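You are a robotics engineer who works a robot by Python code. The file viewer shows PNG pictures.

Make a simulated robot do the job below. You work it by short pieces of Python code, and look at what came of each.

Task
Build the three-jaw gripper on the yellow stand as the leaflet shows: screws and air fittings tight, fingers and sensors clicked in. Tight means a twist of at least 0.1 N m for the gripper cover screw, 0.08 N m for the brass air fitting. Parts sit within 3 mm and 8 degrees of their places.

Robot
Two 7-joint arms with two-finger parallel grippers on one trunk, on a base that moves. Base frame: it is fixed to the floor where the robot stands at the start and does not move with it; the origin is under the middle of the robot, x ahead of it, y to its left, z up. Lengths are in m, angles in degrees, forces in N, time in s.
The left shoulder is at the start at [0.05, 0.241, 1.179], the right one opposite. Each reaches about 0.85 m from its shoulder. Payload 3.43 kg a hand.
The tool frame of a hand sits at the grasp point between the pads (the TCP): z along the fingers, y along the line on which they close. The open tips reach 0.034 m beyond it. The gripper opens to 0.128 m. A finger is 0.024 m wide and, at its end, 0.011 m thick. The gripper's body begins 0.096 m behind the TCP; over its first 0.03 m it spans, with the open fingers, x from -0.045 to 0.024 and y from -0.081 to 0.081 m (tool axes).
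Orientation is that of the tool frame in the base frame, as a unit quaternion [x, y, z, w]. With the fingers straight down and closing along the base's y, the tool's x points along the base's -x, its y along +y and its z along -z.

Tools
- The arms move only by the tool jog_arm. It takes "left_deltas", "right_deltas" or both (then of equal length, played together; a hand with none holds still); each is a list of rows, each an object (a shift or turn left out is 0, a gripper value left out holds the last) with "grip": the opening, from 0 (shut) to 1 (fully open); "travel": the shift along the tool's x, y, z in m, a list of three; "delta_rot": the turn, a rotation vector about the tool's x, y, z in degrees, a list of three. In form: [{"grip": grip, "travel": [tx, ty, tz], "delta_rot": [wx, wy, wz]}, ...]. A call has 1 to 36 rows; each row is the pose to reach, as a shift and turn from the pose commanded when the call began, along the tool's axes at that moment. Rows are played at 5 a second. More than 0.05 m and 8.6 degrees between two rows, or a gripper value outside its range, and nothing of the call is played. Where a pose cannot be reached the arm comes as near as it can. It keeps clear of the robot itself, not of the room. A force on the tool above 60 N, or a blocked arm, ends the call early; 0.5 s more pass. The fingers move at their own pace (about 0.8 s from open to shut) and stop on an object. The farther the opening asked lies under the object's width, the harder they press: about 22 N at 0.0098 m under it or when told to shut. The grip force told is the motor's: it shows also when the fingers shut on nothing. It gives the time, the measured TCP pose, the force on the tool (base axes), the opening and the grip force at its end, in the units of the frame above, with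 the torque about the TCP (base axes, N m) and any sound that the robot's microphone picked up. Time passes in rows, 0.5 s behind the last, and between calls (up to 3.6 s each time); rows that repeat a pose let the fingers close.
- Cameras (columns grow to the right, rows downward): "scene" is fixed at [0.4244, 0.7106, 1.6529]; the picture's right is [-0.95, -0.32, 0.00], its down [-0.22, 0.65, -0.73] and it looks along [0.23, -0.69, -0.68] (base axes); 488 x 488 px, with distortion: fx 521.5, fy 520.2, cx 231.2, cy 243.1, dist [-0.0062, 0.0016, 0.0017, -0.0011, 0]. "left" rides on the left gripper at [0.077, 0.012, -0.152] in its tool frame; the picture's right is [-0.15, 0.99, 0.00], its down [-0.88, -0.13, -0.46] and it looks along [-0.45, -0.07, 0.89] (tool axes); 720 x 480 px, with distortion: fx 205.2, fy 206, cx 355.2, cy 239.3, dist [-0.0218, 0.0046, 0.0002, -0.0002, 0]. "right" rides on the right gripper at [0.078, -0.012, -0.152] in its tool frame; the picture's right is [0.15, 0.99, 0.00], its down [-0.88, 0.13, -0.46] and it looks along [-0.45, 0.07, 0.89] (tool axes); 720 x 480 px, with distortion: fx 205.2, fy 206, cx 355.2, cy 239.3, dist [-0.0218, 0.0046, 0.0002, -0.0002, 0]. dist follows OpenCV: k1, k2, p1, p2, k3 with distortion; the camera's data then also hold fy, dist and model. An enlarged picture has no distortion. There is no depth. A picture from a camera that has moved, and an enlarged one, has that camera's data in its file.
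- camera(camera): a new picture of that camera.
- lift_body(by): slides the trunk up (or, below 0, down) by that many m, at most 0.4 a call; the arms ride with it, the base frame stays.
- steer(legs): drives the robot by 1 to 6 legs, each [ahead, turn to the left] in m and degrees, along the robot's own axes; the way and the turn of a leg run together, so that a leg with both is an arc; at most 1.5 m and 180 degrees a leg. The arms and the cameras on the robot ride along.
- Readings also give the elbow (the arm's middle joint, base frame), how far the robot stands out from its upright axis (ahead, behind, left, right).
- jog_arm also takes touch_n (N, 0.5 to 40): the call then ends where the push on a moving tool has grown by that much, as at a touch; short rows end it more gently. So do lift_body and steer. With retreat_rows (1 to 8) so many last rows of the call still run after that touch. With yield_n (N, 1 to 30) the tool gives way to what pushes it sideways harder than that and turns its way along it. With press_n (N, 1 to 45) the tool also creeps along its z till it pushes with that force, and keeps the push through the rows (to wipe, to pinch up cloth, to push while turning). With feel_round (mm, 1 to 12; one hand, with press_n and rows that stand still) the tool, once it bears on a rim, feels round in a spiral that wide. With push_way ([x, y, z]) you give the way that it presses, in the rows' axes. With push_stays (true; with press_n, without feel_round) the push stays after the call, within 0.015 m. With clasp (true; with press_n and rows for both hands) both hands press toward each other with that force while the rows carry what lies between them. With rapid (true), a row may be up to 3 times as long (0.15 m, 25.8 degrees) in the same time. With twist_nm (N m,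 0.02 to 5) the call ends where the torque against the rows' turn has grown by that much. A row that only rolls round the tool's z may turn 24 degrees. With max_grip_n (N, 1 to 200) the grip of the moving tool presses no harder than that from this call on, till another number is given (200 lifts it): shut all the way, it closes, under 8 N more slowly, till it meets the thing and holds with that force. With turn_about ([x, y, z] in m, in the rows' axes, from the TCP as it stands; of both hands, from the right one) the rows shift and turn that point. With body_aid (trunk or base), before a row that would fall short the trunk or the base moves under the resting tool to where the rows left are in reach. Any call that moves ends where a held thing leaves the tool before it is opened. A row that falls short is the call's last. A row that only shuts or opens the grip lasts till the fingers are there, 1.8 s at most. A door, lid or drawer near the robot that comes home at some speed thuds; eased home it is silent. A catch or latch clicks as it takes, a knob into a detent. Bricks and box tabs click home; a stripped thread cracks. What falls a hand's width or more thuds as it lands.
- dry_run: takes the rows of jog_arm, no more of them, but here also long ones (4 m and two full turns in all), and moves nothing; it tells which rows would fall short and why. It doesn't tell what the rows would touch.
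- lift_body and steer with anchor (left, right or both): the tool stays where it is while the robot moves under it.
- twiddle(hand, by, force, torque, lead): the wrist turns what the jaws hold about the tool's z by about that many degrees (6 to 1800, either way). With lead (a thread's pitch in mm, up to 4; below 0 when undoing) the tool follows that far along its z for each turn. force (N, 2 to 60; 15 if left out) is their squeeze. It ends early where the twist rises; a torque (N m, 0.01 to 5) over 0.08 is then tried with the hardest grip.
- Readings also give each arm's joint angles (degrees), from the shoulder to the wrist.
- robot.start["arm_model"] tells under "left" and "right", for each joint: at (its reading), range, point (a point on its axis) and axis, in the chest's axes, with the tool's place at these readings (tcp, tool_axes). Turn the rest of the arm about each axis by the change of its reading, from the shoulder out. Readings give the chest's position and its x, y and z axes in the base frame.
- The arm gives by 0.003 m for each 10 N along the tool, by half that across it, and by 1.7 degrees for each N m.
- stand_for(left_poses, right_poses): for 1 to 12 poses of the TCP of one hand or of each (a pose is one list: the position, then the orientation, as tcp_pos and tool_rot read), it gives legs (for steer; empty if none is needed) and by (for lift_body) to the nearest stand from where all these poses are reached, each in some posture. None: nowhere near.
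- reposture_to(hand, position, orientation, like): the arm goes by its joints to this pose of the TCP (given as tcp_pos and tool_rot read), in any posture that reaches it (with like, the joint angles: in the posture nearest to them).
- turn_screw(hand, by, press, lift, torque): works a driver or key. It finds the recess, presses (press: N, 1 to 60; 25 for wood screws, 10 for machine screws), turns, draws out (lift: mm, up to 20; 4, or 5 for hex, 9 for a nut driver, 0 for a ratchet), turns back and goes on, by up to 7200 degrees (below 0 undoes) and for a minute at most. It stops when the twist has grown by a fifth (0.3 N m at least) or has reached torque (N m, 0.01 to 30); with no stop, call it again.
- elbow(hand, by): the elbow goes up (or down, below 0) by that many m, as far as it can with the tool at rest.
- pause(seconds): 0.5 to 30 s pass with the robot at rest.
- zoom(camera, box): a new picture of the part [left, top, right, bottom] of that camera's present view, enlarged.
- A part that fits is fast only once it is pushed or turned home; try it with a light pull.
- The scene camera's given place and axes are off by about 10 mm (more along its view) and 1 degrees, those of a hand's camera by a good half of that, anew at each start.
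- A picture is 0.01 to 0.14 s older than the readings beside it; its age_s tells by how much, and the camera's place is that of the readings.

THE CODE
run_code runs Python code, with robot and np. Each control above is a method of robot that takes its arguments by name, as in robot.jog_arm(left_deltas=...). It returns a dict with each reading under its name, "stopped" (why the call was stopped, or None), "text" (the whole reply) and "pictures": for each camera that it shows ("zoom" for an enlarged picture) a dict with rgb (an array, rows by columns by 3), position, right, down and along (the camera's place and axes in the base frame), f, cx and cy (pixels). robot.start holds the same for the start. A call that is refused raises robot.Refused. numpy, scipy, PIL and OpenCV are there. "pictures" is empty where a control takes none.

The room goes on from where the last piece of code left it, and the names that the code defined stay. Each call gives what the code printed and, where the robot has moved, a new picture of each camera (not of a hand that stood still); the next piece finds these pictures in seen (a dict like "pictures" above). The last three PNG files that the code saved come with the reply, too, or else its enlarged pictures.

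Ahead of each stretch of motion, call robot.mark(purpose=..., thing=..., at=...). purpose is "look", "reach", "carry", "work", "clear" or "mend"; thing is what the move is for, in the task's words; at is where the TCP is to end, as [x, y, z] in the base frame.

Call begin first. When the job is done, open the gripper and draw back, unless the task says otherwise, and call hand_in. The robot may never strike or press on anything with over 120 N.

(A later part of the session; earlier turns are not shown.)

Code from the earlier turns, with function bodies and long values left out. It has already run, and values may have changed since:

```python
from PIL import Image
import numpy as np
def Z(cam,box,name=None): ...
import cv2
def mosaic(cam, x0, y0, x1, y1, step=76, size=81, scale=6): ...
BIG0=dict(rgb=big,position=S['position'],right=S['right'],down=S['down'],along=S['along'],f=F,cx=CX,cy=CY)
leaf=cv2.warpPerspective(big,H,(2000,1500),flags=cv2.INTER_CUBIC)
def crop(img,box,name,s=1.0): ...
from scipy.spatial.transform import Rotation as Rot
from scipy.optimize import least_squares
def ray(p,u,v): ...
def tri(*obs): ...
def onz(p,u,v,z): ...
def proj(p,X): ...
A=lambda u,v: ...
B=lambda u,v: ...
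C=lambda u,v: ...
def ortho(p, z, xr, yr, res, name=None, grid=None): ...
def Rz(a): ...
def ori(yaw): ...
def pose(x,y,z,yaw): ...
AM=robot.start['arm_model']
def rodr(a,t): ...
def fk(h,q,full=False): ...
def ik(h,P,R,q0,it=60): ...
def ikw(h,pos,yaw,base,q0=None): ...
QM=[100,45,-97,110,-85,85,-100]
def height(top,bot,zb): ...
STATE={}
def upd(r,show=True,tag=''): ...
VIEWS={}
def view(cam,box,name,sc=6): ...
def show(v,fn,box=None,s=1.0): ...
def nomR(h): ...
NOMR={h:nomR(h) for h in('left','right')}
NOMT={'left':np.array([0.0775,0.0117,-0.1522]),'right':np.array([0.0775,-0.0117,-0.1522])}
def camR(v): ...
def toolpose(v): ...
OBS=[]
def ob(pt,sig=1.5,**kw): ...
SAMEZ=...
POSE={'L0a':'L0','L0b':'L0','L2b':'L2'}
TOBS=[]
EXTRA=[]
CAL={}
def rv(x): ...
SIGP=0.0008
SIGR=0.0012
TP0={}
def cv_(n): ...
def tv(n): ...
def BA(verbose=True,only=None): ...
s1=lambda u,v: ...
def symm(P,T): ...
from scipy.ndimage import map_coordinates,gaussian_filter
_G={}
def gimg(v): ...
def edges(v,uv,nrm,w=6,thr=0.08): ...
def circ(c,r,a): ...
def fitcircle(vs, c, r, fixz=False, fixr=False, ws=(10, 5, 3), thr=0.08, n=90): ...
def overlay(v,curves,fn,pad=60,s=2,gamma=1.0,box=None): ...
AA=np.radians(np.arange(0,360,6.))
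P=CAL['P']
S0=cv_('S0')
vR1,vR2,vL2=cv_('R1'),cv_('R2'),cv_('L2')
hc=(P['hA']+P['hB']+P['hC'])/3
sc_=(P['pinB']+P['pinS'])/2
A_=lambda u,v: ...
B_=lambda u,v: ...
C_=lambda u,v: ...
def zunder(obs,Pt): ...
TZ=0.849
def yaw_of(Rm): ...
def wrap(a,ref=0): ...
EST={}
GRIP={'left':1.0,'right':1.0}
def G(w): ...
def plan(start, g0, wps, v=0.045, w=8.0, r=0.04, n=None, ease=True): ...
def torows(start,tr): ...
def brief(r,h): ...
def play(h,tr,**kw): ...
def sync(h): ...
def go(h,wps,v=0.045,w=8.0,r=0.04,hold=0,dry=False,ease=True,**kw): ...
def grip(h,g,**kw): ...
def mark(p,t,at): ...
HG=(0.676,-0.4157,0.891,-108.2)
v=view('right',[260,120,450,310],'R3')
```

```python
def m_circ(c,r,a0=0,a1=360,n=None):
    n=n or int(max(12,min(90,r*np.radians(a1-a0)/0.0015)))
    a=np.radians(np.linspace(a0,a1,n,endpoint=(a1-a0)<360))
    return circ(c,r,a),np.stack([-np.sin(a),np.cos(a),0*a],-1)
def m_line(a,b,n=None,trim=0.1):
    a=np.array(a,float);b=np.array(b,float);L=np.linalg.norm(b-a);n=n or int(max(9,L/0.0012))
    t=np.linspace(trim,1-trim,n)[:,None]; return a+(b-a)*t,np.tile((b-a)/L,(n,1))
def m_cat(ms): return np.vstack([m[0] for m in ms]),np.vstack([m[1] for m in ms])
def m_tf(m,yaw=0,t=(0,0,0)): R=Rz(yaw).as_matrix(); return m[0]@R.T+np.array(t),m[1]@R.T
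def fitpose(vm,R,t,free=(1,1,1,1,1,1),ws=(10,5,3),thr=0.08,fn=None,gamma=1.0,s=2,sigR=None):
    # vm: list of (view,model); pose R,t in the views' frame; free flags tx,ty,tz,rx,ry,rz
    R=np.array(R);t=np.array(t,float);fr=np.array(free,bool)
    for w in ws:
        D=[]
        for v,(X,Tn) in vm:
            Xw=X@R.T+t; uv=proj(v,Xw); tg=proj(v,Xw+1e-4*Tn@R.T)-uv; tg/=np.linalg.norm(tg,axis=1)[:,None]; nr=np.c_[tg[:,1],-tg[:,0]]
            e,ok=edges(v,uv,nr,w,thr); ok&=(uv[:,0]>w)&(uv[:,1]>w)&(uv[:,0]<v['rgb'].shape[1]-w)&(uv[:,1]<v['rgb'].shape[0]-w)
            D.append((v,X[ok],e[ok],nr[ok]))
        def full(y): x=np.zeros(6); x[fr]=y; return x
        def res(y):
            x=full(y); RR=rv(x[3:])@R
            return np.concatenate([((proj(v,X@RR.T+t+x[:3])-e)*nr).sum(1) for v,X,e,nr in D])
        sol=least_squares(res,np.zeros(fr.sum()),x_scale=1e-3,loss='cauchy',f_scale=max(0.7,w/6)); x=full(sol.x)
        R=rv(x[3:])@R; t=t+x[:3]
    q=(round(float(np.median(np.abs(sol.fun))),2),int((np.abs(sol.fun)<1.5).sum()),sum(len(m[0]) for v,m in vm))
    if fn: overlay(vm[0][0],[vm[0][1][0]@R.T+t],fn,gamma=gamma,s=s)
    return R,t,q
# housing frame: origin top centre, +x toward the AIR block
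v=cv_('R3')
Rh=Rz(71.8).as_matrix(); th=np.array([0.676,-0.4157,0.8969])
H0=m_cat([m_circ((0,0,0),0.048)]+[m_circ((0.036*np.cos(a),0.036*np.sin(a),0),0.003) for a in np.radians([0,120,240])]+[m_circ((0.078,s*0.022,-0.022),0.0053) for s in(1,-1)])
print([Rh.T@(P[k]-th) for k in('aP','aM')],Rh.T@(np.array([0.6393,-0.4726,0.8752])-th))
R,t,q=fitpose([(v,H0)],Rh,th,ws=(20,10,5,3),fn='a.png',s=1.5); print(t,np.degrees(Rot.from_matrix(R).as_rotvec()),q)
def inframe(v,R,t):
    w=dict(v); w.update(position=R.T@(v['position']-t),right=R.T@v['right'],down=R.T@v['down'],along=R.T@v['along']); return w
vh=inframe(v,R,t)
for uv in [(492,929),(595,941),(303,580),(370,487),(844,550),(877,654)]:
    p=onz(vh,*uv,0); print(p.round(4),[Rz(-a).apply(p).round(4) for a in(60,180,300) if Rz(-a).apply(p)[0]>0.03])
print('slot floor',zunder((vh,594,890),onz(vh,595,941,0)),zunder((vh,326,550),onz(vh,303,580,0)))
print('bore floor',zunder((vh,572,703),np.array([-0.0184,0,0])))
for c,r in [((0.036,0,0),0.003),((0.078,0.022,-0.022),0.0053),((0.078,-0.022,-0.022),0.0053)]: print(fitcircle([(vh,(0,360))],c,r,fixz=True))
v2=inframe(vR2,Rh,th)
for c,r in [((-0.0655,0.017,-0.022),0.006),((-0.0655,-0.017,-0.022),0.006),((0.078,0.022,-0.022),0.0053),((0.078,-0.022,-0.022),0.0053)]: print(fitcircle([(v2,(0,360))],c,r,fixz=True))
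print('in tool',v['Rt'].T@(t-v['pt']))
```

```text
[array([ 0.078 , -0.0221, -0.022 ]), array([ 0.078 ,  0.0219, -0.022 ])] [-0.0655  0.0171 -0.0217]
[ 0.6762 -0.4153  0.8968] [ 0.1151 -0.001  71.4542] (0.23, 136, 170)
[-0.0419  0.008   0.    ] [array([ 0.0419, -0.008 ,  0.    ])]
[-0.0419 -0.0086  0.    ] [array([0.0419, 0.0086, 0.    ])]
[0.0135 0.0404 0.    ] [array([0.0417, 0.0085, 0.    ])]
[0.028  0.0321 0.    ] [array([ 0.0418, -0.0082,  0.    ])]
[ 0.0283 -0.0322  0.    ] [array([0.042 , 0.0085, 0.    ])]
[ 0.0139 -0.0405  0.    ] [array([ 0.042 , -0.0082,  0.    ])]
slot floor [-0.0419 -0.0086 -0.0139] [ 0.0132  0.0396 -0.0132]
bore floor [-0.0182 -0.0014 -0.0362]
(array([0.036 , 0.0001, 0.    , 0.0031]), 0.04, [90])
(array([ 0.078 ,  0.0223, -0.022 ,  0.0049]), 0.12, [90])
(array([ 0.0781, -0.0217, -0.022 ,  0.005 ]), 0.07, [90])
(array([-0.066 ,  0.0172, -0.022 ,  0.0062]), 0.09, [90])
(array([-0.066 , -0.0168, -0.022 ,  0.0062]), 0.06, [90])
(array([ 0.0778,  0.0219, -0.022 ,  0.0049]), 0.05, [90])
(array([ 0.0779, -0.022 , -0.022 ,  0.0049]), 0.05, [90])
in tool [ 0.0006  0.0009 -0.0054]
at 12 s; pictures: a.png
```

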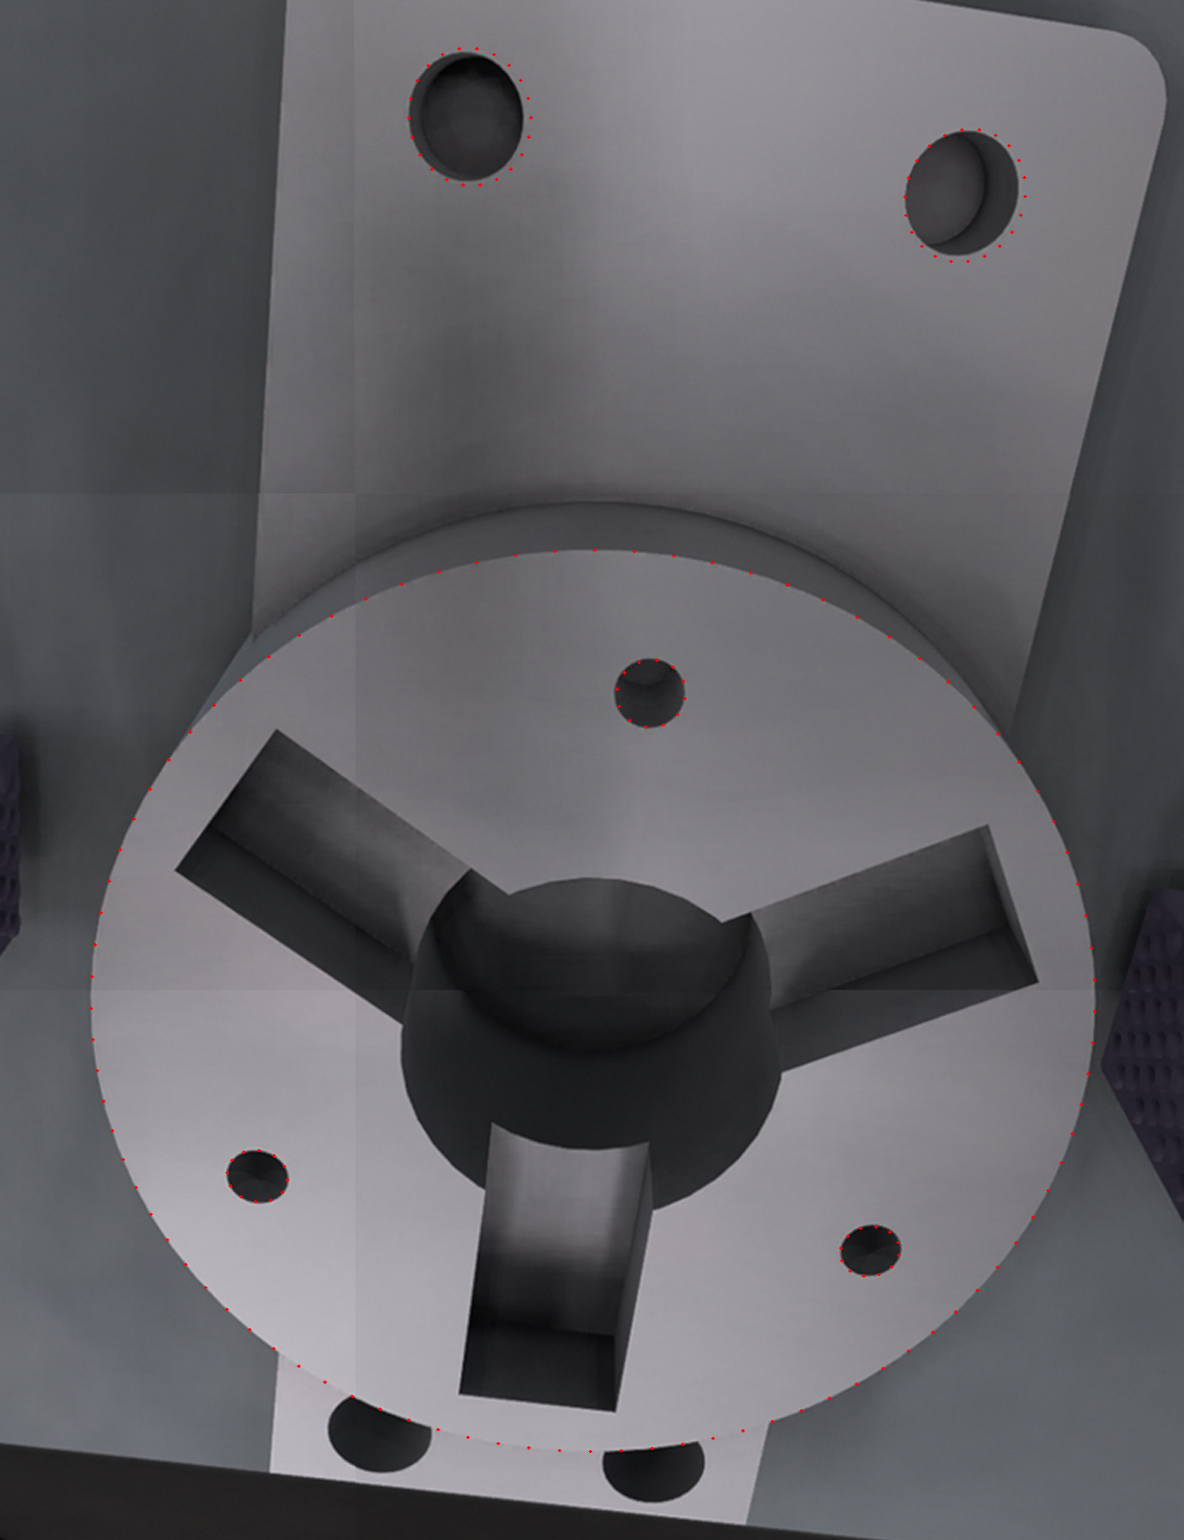

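```python
def housing_model(top=True,blocks=True,slots=True):
    ms=[m_circ((0,0,0),0.048)]+[m_circ((0.036*np.cos(a),0.036*np.sin(a),0),0.0031) for a in np.radians([0,120,240])]
    if slots:
        for a in (60,180,300):
            ms+=[m_tf(m,a) for m in (m_line((0.018,0.0083,0),(0.042,0.0083,0)),m_line((0.018,-0.0083,0),(0.042,-0.0083,0)),m_line((0.042,-0.0083,0),(0.042,0.0083,0)))]
            ms+=[m_circ((0,0,0),0.0184,a+32,a+88)]
    if blocks: ms+=[m_circ((0.078,s*0.022,-0.022),0.00492) for s in(1,-1)]
    return m_cat(ms)
HM=housing_model()
R,t,q=fitpose([(cv_('R3'),HM)],Rh,th,ws=(20,10,5,3)); print(t,np.degrees(Rot.from_matrix(R).as_rotvec()),q)
bl=onz(S0,*(np.array([300+642/1.1,1450+155/1.1])),TZ); br=onz(vR2,1425,945,TZ); print('leaflet bottom',bl,br,onz(vL2,1334,864,TZ))
e=(br-bl)/np.linalg.norm(br-bl); o,d=ray(S0,64*6,143*6); tl=o+d*((bl-o)@e)/(d@e); print('top left',tl)
print('piston',fitcircle([(S0,(0,360))],[*onz(*C_(192,372),TZ+0.011)[:2],TZ+0.011],0.018,fixz=True))
pc=onz(*C_(192,372),TZ+0.011); print(zunder(C_(165,272),pc))
for h,p in (('left',(0.935,0.15,1.02,20)),('left',(0.935,0.15,0.93,20))):
    print(ikw(h,p[:3],p[3],(0.263,-0.021,-8.5,1.18),QM))
show(leaf,'a.png',[1580,150,1960,590],3.5); show(leaf,'b.png',[40,590,800,1030],2.4); show(leaf,'c.png',[800,590,1960,1030],1.65)
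```

```text
[ 0.6762 -0.4153  0.8968] [ 0.1587 -0.0816 71.6965] (0.33, 358, 361)
leaflet bottom [0.8446 0.0227 0.849 ] [ 0.7979 -0.3946  0.849 ] [0.8472 0.0233 0.849 ]
top left [0.9916 0.0063 1.113 ]
piston (array([0.9309, 0.1545, 0.86  , 0.0177]), 0.44, [77])
[0.9276 0.1567 0.9041]
(array([  99.9759,   19.2392,  -99.1065,   34.177 ,  -79.9382,   94.5443, -136.9144]), np.float64(3.10880625473631e-05), np.float64(0.006888963114042191), np.float64(20.455672852572107))
(array([  90.5473,   21.1225,  -95.9932,   37.7551,  -85.1016,   86.8516, -135.0323]), np.float64(2.116814722618375e-05), np.float64(0.004686820440000233), np.float64(28.148438277776407))
at 12 s; pictures: a.png, b.png, c.png
```

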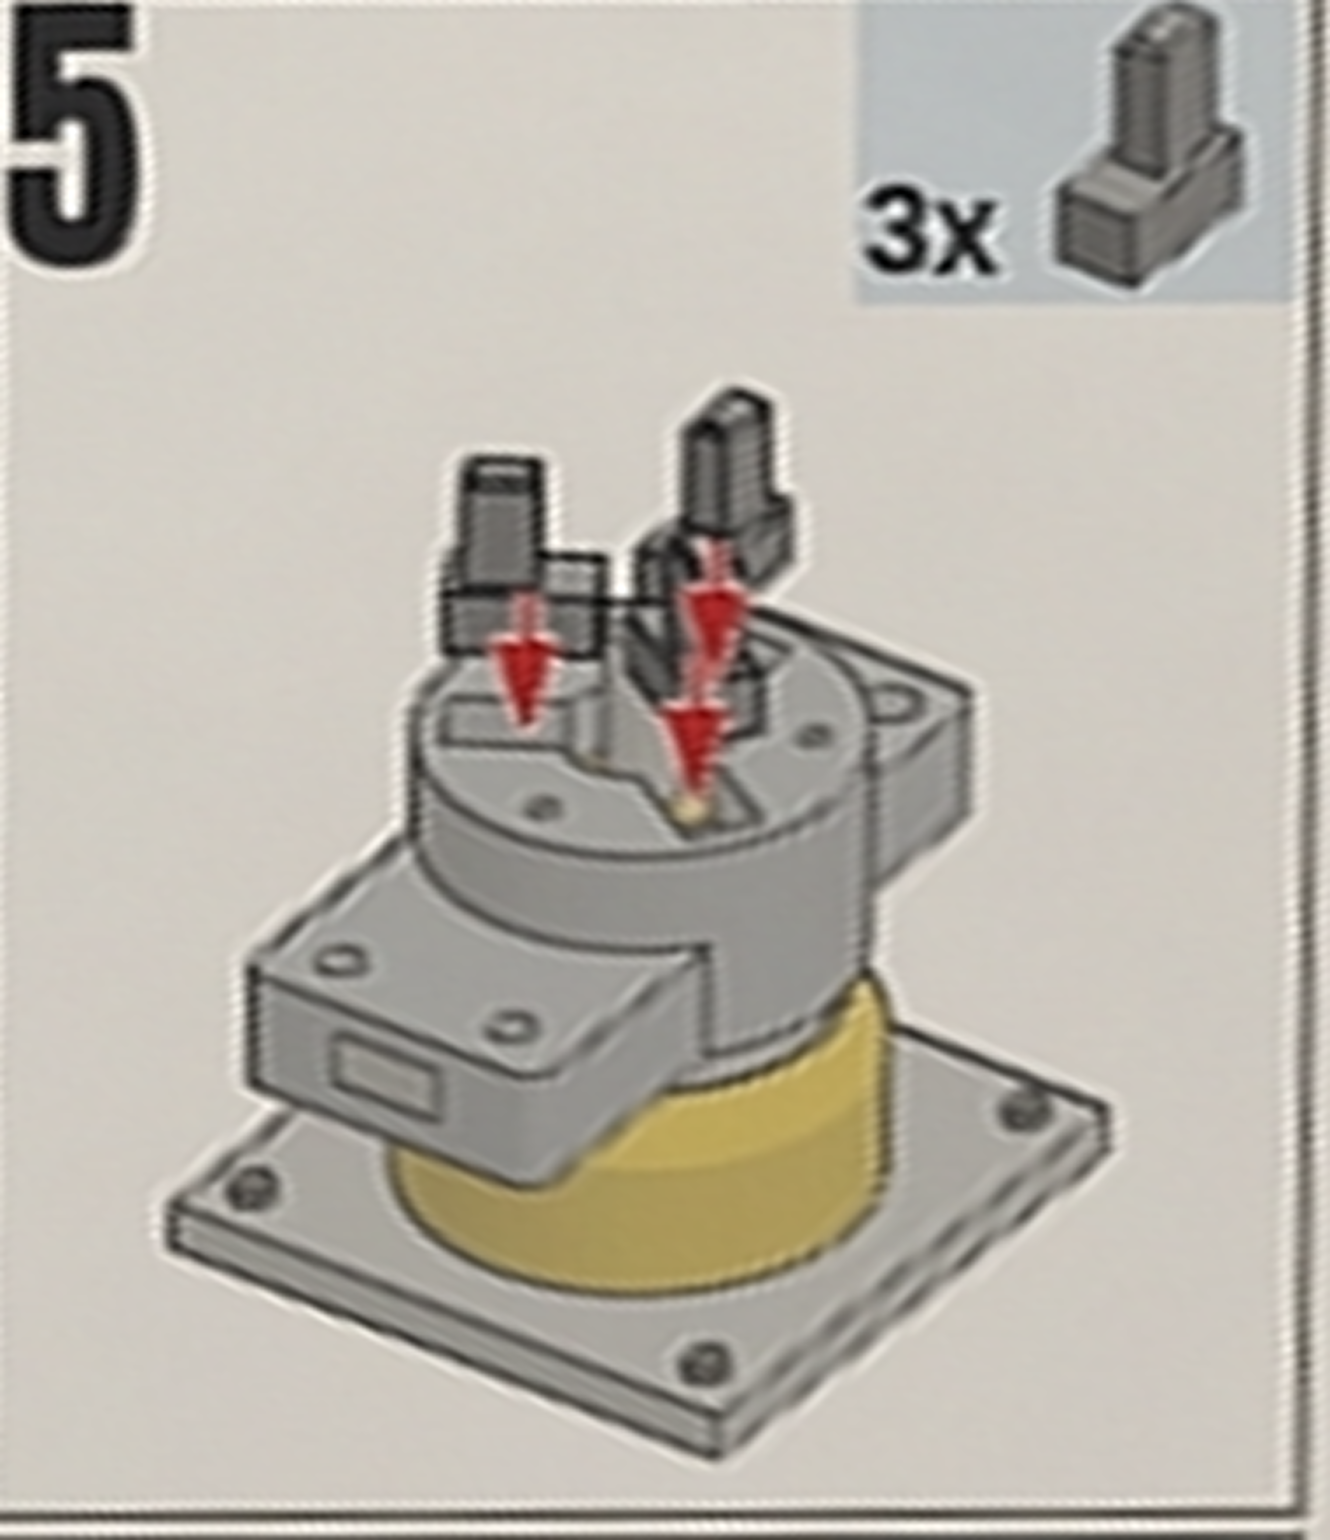

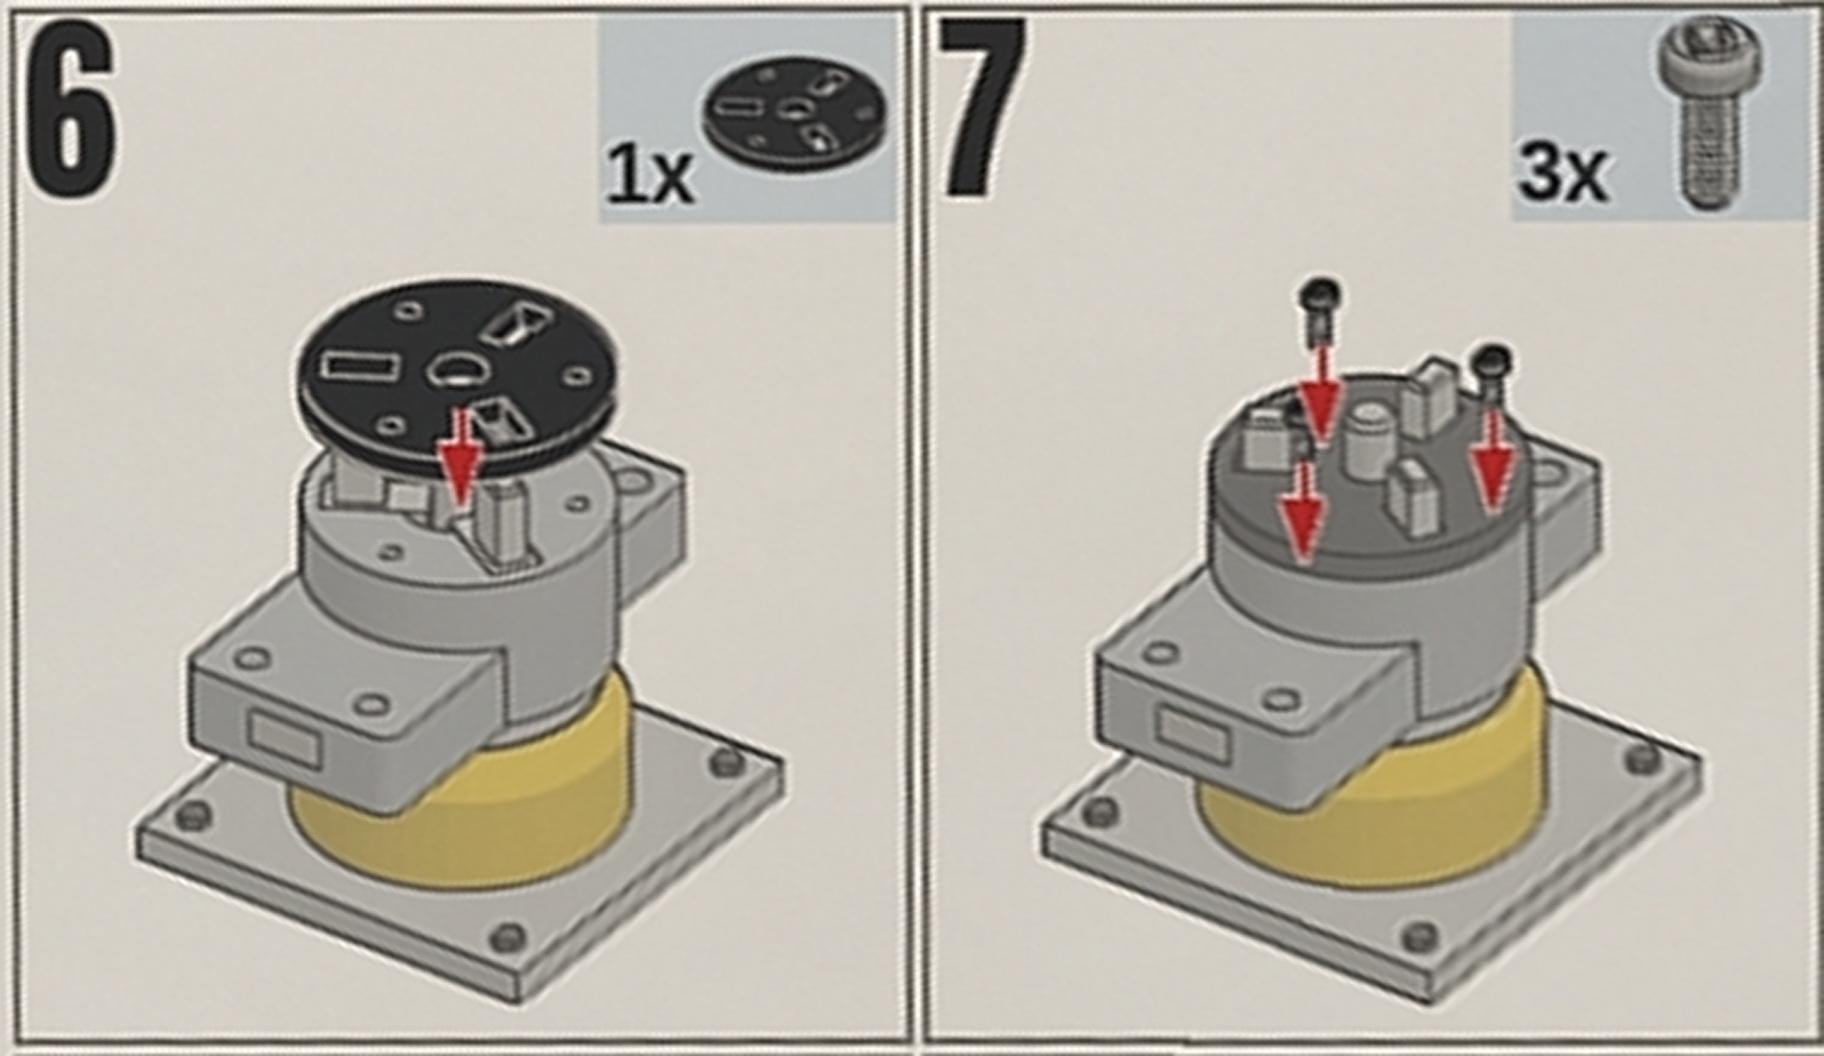

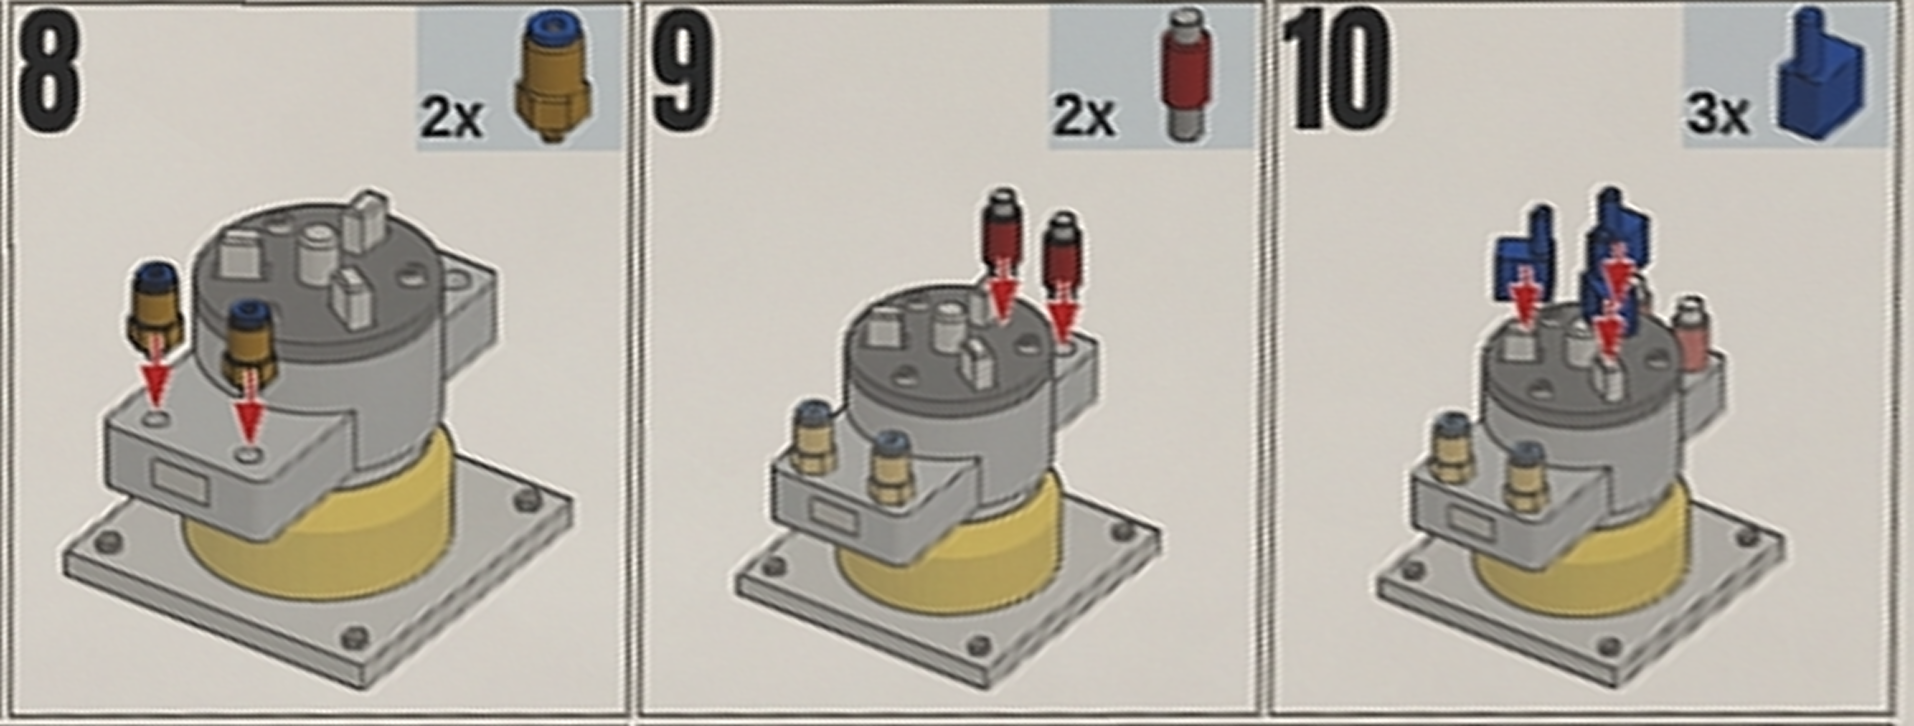

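```python
BASE=np.array([0.263,-0.0205,-8.5,1.1805])
def chestR(): return Rz(BASE[2]).as_matrix()
def c2w(p): return p@chestR().T+np.array([BASE[0],BASE[1],BASE[3]])
def track(h,q,tr,gain=0.0):
    q=np.array(q,float); out=[]; rg=np.array(AM[h]['range'])
    for p in tr:
        Pc=chestR().T@(p[:3]-np.array([BASE[0],BASE[1],BASE[3]])); Rc=chestR().T@ori(p[3]).as_matrix()
        for k in range(12):
            pp,r_,pts,axs=fk(h,q,True)
            e=np.r_[Pc-pp,0.3*Rot.from_matrix(Rc@r_.T).as_rotvec()]
            J=np.vstack([np.cross(axs,pp-pts).T,0.3*axs.T])
            dq=J.T@np.linalg.solve(J@J.T+1e-5*np.eye(6),e*(0.4 if k<8 else 1))
            q=np.clip(q+np.degrees(dq),rg[:,0],rg[:,1])
        out.append(q.copy())
    return np.array(out)
def segd(p,a,b):
    t=np.clip((p-a)@(b-a)/((b-a)@(b-a)),0,1); return np.linalg.norm(p-a-t*(b-a))
OBST={'red':np.array([0.6344,0.2971,1.055]),'green':np.array([0.553,0.311,1.03])}
def check(h,wps,q0=None,start=None,**kw):
    tr=plan(EST[h] if start is None else np.array(start),GRIP[h],wps,**kw); qs=track(h,STATE[h+'_joint angles'] if q0 is None else q0,tr); rg=np.array(AM[h]['range'])
    cl={k:9 for k in OBST}
    for q in qs:
        _,_,pts,_=fk(h,q,True); w=c2w(pts)
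        for k,o in OBST.items(): cl[k]=min(cl[k],segd(o,w[1],w[3]),segd(o,w[3],w[5]))
    mg=np.minimum(qs-rg[:,0],rg[:,1]-qs).min(0)
    print(len(tr),'rows; end q',qs[-1].round(0),'elbow',w[3].round(3),'margins',mg.round(0),'axis clearance',{k:round(float(x),3) for k,x in cl.items()})
    return qs[-1]
check('right',[(0.676,-0.4157,0.891,-108.2)],q0=[111.9,58.8,-100.3,95.8,-78.0,97.3,-44.5],start=[0.6736,-0.4189,1.0497,-107.3]); print(STATE['right_elbow'])
W=[(0.80,0.15,1.11,10),(0.929,0.155,1.02,20)]
q=check('left',W,r=0.1); check('left',[(0.929,0.155,0.925,20)],q0=q,start=W[-1])
```

```text
6 rows; end q [  96.   59. -108.   98.  -89.   77.  -42.] elbow [ 0.413 -0.545  1.193] margins [ 60.  82.  39.  45.  75.  20. 128.] axis clearance {'red': 0.679, 'green': 0.658}
[0.414, -0.5462, 1.1915]
12 rows; end q [  97.   22.  -88.   39.  -90.   98. -135.] elbow [0.652 0.265 1.216] margins [59. 45. 59. 23. 74.  7. 37.] axis clearance {'red': 0.162, 'green': 0.184}
4 rows; end q [  88.   24.  -89.   42.  -91.   88. -133.] elbow [0.652 0.272 1.17 ] margins [75. 46. 58. 38. 73. 19. 38.] axis clearance {'red': 0.118, 'green': 0.154}
at 12 s; pictures: none, as the robot has not moved
```

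```python
def swivel(h,q,j3):
    q=np.array(q,float); P0,R0_=fk(h,q)
    for k in range(400):
        pp,r_,pts,axs=fk(h,q,True)
        e=np.r_[P0-pp,0.3*Rot.from_matrix(R0_@r_.T).as_rotvec()]
        J=np.vstack([np.cross(axs,pp-pts).T,0.3*axs.T]); n=np.linalg.svd(J)[2][-1]
        st=np.clip((j3-q[2])/n[2],-1,1)
        q=q+np.degrees(np.linalg.pinv(J)@e)+n*st
        if abs(q[2]-j3)<0.01 and np.linalg.norm(e)<1e-5: break
    return q
for j3 in (-105,-115,-125):
    ql=swivel('left',q,j3); print('j3',j3,ql.round(0))
    q1=check('left',[(0.929,0.155,0.925,20)],q0=ql,start=W[-1])
    q2=check('left',[(0.9,0.15,1.05,20),(0.615,0.084,1.05,0),(0.615,0.084,1.0,0)],q0=q1,start=(0.929,0.155,0.925,20))
    q3=check('left',[(0.615,0.084,1.06,0),(0.796,0.147,1.0,0),(0.796,0.147,0.895,0)],q0=q2,start=(0.615,0.084,1.0,0))
    q4=check('left',[(0.615,0.084,1.2,0),(0.634,0.297,1.2,-10)],q0=q2,start=(0.615,0.084,1.0,0))
    q4=check('left',[(0.712,-0.216,1.09,-10)],q0=q2,start=(0.615,0.084,1.0,0))
ql=swivel('left',q,-112); q0=np.array(STATE['left_joint angles'])
for t in np.linspace(0,1,6):
    p,r_=fk('left',q0+(ql-q0)*t); print(c2w(p).round(3),np.degrees(np.arccos(-r_[2,2])).round(0))
```

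```text
j3 -105 [ 102.   22. -105.   39.  -75.   92. -135.]
4 rows; end q [  94.   23. -106.   42.  -76.   83. -134.] elbow [0.653 0.269 1.194] margins [69. 45. 41. 38. 88. 25. 37.] axis clearance {'red': 0.142, 'green': 0.171}
12 rows; end q [ 113.   45. -103.  129.  -75.   83.  -91.] elbow [0.592 0.382 1.268] margins [53. 47. 41. 15. 88. 22. 40.] axis clearance {'red': 0.153, 'green': 0.178}
10 rows; end q [  97.   43. -109.   91.  -85.   76. -125.] elbow [0.612 0.373 1.204] margins [52. 66. 38. 16. 79. 26. 46.] axis clearance {'red': 0.131, 'green': 0.169}
11 rows; end q [ 146.   71. -105.  107.  -59.  115. -139.] elbow [0.46  0.484 1.277] margins [24. 65. 42. 16. 93.  0. 33.] axis clearance {'red': 0.22, 'green': 0.217}
10 rows; end q [ 112.  -18.  -95.   45.  -67.   96. -119.] elbow [0.599 0.059 1.285] margins [57.  5. 45. 19. 90. 19. 53.] axis clearance {'red': 0.212, 'green': 0.213}
j3 -115 [ 105.   20. -115.   39.  -66.   89. -136.]
4 rows; end q [  97.   22. -116.   42.  -68.   80. -135.] elbow [0.653 0.264 1.208] margins [66. 44. 31. 38. 96. 28. 36.] axis clearance {'red': 0.156, 'green': 0.181}
12 rows; end q [ 123.   43. -114.  129.  -71.   75.  -93.] elbow [0.58  0.374 1.306] margins [43. 46. 31. 15. 93. 27. 39.] axis clearance {'red': 0.167, 'green': 0.188}
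10 rows; end q [ 105.   41. -121.   91.  -79.   69. -126.] elbow [0.614 0.363 1.233] margins [42. 64. 26. 16. 85. 32. 45.] axis clearance {'red': 0.148, 'green': 0.187}
11 rows; end q [ 151.   70. -111.  107.  -59.  115. -140.] elbow [0.455 0.484 1.283] margins [19. 65. 35. 16. 97.  0. 32.] axis clearance {'red': 0.244, 'green': 0.236}
10 rows; end q [ 115.  -18. -102.   45.  -59.   93. -120.] elbow [0.592 0.058 1.298] margins [47.  5. 34. 19. 95. 22. 52.] axis clearance {'red': 0.238, 'green': 0.233}
j3 -125 [ 108.   19. -125.   39.  -57.   87. -138.]
4 rows; end q [ 100.   20. -126.   42.  -58.   76. -136.] elbow [0.653 0.257 1.221] margins [ 63.  43.  21.  38. 106.  31.  35.] axis clearance {'red': 0.169, 'green': 0.19}
12 rows; end q [ 134.   38. -125.  129.  -66.   67.  -97.] elbow [0.564 0.359 1.347] margins [33. 44. 21. 15. 98. 31. 37.] axis clearance {'red': 0.181, 'green': 0.198}
10 rows; end q [ 111.   37. -131.   91.  -72.   63. -128.] elbow [0.615 0.348 1.262] margins [32. 60. 16. 16. 92. 40. 42.] axis clearance {'red': 0.165, 'green': 0.205}
11 rows; end q [ 157.   70. -118.  107.  -58.  115. -141.] elbow [0.447 0.483 1.292] margins [ 13.  62.  24.  16. 102.   0.  31.] axis clearance {'red': 0.266, 'green': 0.253}
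10 rows; end q [ 118.  -19. -109.   45.  -51.   91. -122.] elbow [0.584 0.056 1.31 ] margins [ 37.   4.  24.  19. 100.  24.  50.] axis clearance {'red': 0.262, 'green': 0.251}
[0.562 0.036 1.129] 0.0
[0.629 0.007 1.123] 7.0
[0.708 0.001 1.101] 11.0
[0.79  0.025 1.069] 11.0
[0.867 0.077 1.038] 7.0
code24:21: RuntimeWarning: invalid value encountered in arccos
  p,r_=fk('left',q0+(ql-q0)*t); print(c2w(p).round(3),np.degrees(np.arccos(-r_[2,2])).round(0))
[0.929 0.155 1.02 ] nan
at 12 s; pictures: none, as the robot has not moved
```

```python
HV=(0.87,0.17,1.04,20)
q=check('left',[HV]); ql=swivel('left',q,-117); print(ql)
for t in np.linspace(0,1,6):
    p,r_,pts,_=fk('left',q0+(ql-q0)*t,True); print(c2w(p).round(3),c2w(pts[3]).round(3))
mark('reach','piston',HV)
r=upd(robot.reposture_to(hand='left',position=list(HV[:3]),orientation=[float(x) for x in ori(HV[3]).as_quat()],like=[float(x) for x in ql]),False)
EST['left']=np.array(HV,float); brief(r,['left','right']); print(r['left_elbow'],r['chest position'],r['chest axes'],r['robot x, y, heading'])
```

```text
10 rows; end q [  99.   37.  -87.   66.  -87.  100. -121.] elbow [0.628 0.339 1.221] margins [59. 58. 60. 23. 77. 10. 51.] axis clearance {'red': 0.168, 'green': 0.179}
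[ 114.5757   33.8293 -117.       66.4696  -66.4366   87.0484 -124.3141]
[0.562 0.036 1.129] [0.617 0.322 1.289]
[0.615 0.023 1.12 ] [0.617 0.323 1.288]
[0.678 0.027 1.102] [0.617 0.324 1.287]
[0.745 0.052 1.08 ] [0.617 0.326 1.286]
[0.811 0.1   1.057] [0.616 0.328 1.285]
[0.87 0.17 1.04] [0.616 0.33  1.283]
t 14.6 | stopped: None
  left tcp [0.871, 0.171, 1.0407] yaw 20.15 tilt [0. 0.] est [ 0.87  0.17  1.04 20.  ] F [-0.2, -0.4, 0.7] T [0.02, 0.02, 0.01] w 0.1279 gf 0.0 q [113.3, 34.2, -113.9, 65.9, -68.4, 88.7, -123.8]
  right tcp [0.6754, -0.4155, 0.8914] yaw -108.30 tilt [ 0.07 -0.09] est [   0.676    -0.4157    0.891  -108.2   ] F [0.1, 0.2, -0.8] T [0.05, -0.01, 0.0] w 0.1281 gf 0.0 q [97.2, 59.1, -108.4, 98.3, -88.1, 77.5, -41.7]
[0.6161, 0.3329, 1.2742] [0.2619, -0.0198, 1.1758] [[0.989, -0.1482, 0.0], [0.1482, 0.989, 0.0], [0.0, 0.0, 1.0]] [0.2645, -0.0232, -8.5]
at 15 s; pictures: scene, left
```

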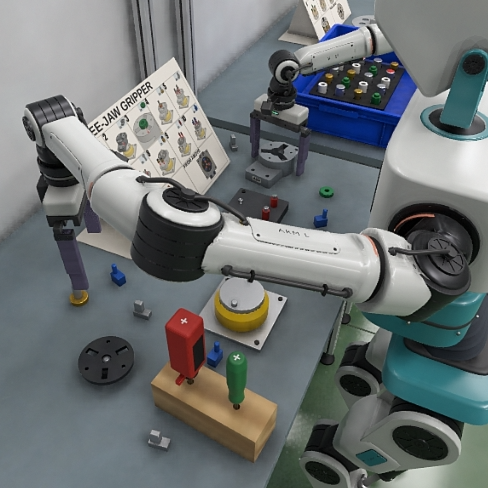

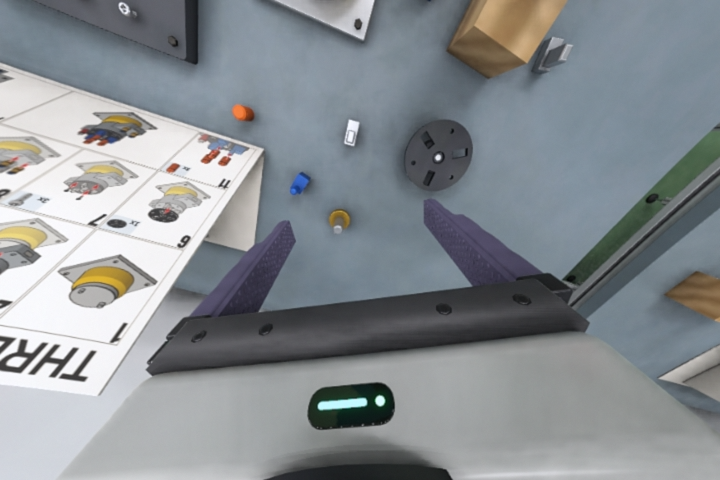

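```python
v=view('left',[220,90,490,245],'L3'); show(v,'a.png')
v=view('left',[100,0,400,80],'L3b'); show(v,'b.png')
v=view('left',[440,0,590,90],'L3c'); show(v,'c.png')
POSE.update(L3b='L3',L3c='L3')
mark('reach','gripper housing',HG)
r=grip('right',0.0)
v=view('right',[260,110,450,300],'R4')
Rt0=ori(-108.2).as_matrix().T
R,t,q=fitpose([(tv('R4'),HM)],np.diag([1,-1,-1.]),[0.0006,0.0,-0.0054],ws=(20,10,5,3)); print(t,np.degrees(Rot.from_matrix(R@np.diag([1,-1,-1.])).as_rotvec()),q)
```

```text
t 15.8 | stopped: None
  right tcp [0.6757, -0.4157, 0.8917] yaw -108.39 tilt [-0.09 -0.07] est [   0.676    -0.4157    0.891  -108.2   ] F [-1.8, -0.7, -0.4] T [0.12, -0.46, -0.12] w 0.096 gf 22.3 q [97.2, 59.0, -108.4, 98.3, -88.1, 77.5, -41.7]
  >> right joints allow a turn about the tool's z of: [210.0, -130.0]
[ 0.0006 -0.0001 -0.0052] [0.0793 0.3219 0.037 ] (0.37, 357, 361)
at 16 s; pictures: scene, right, a.png, b.png, c.png
```

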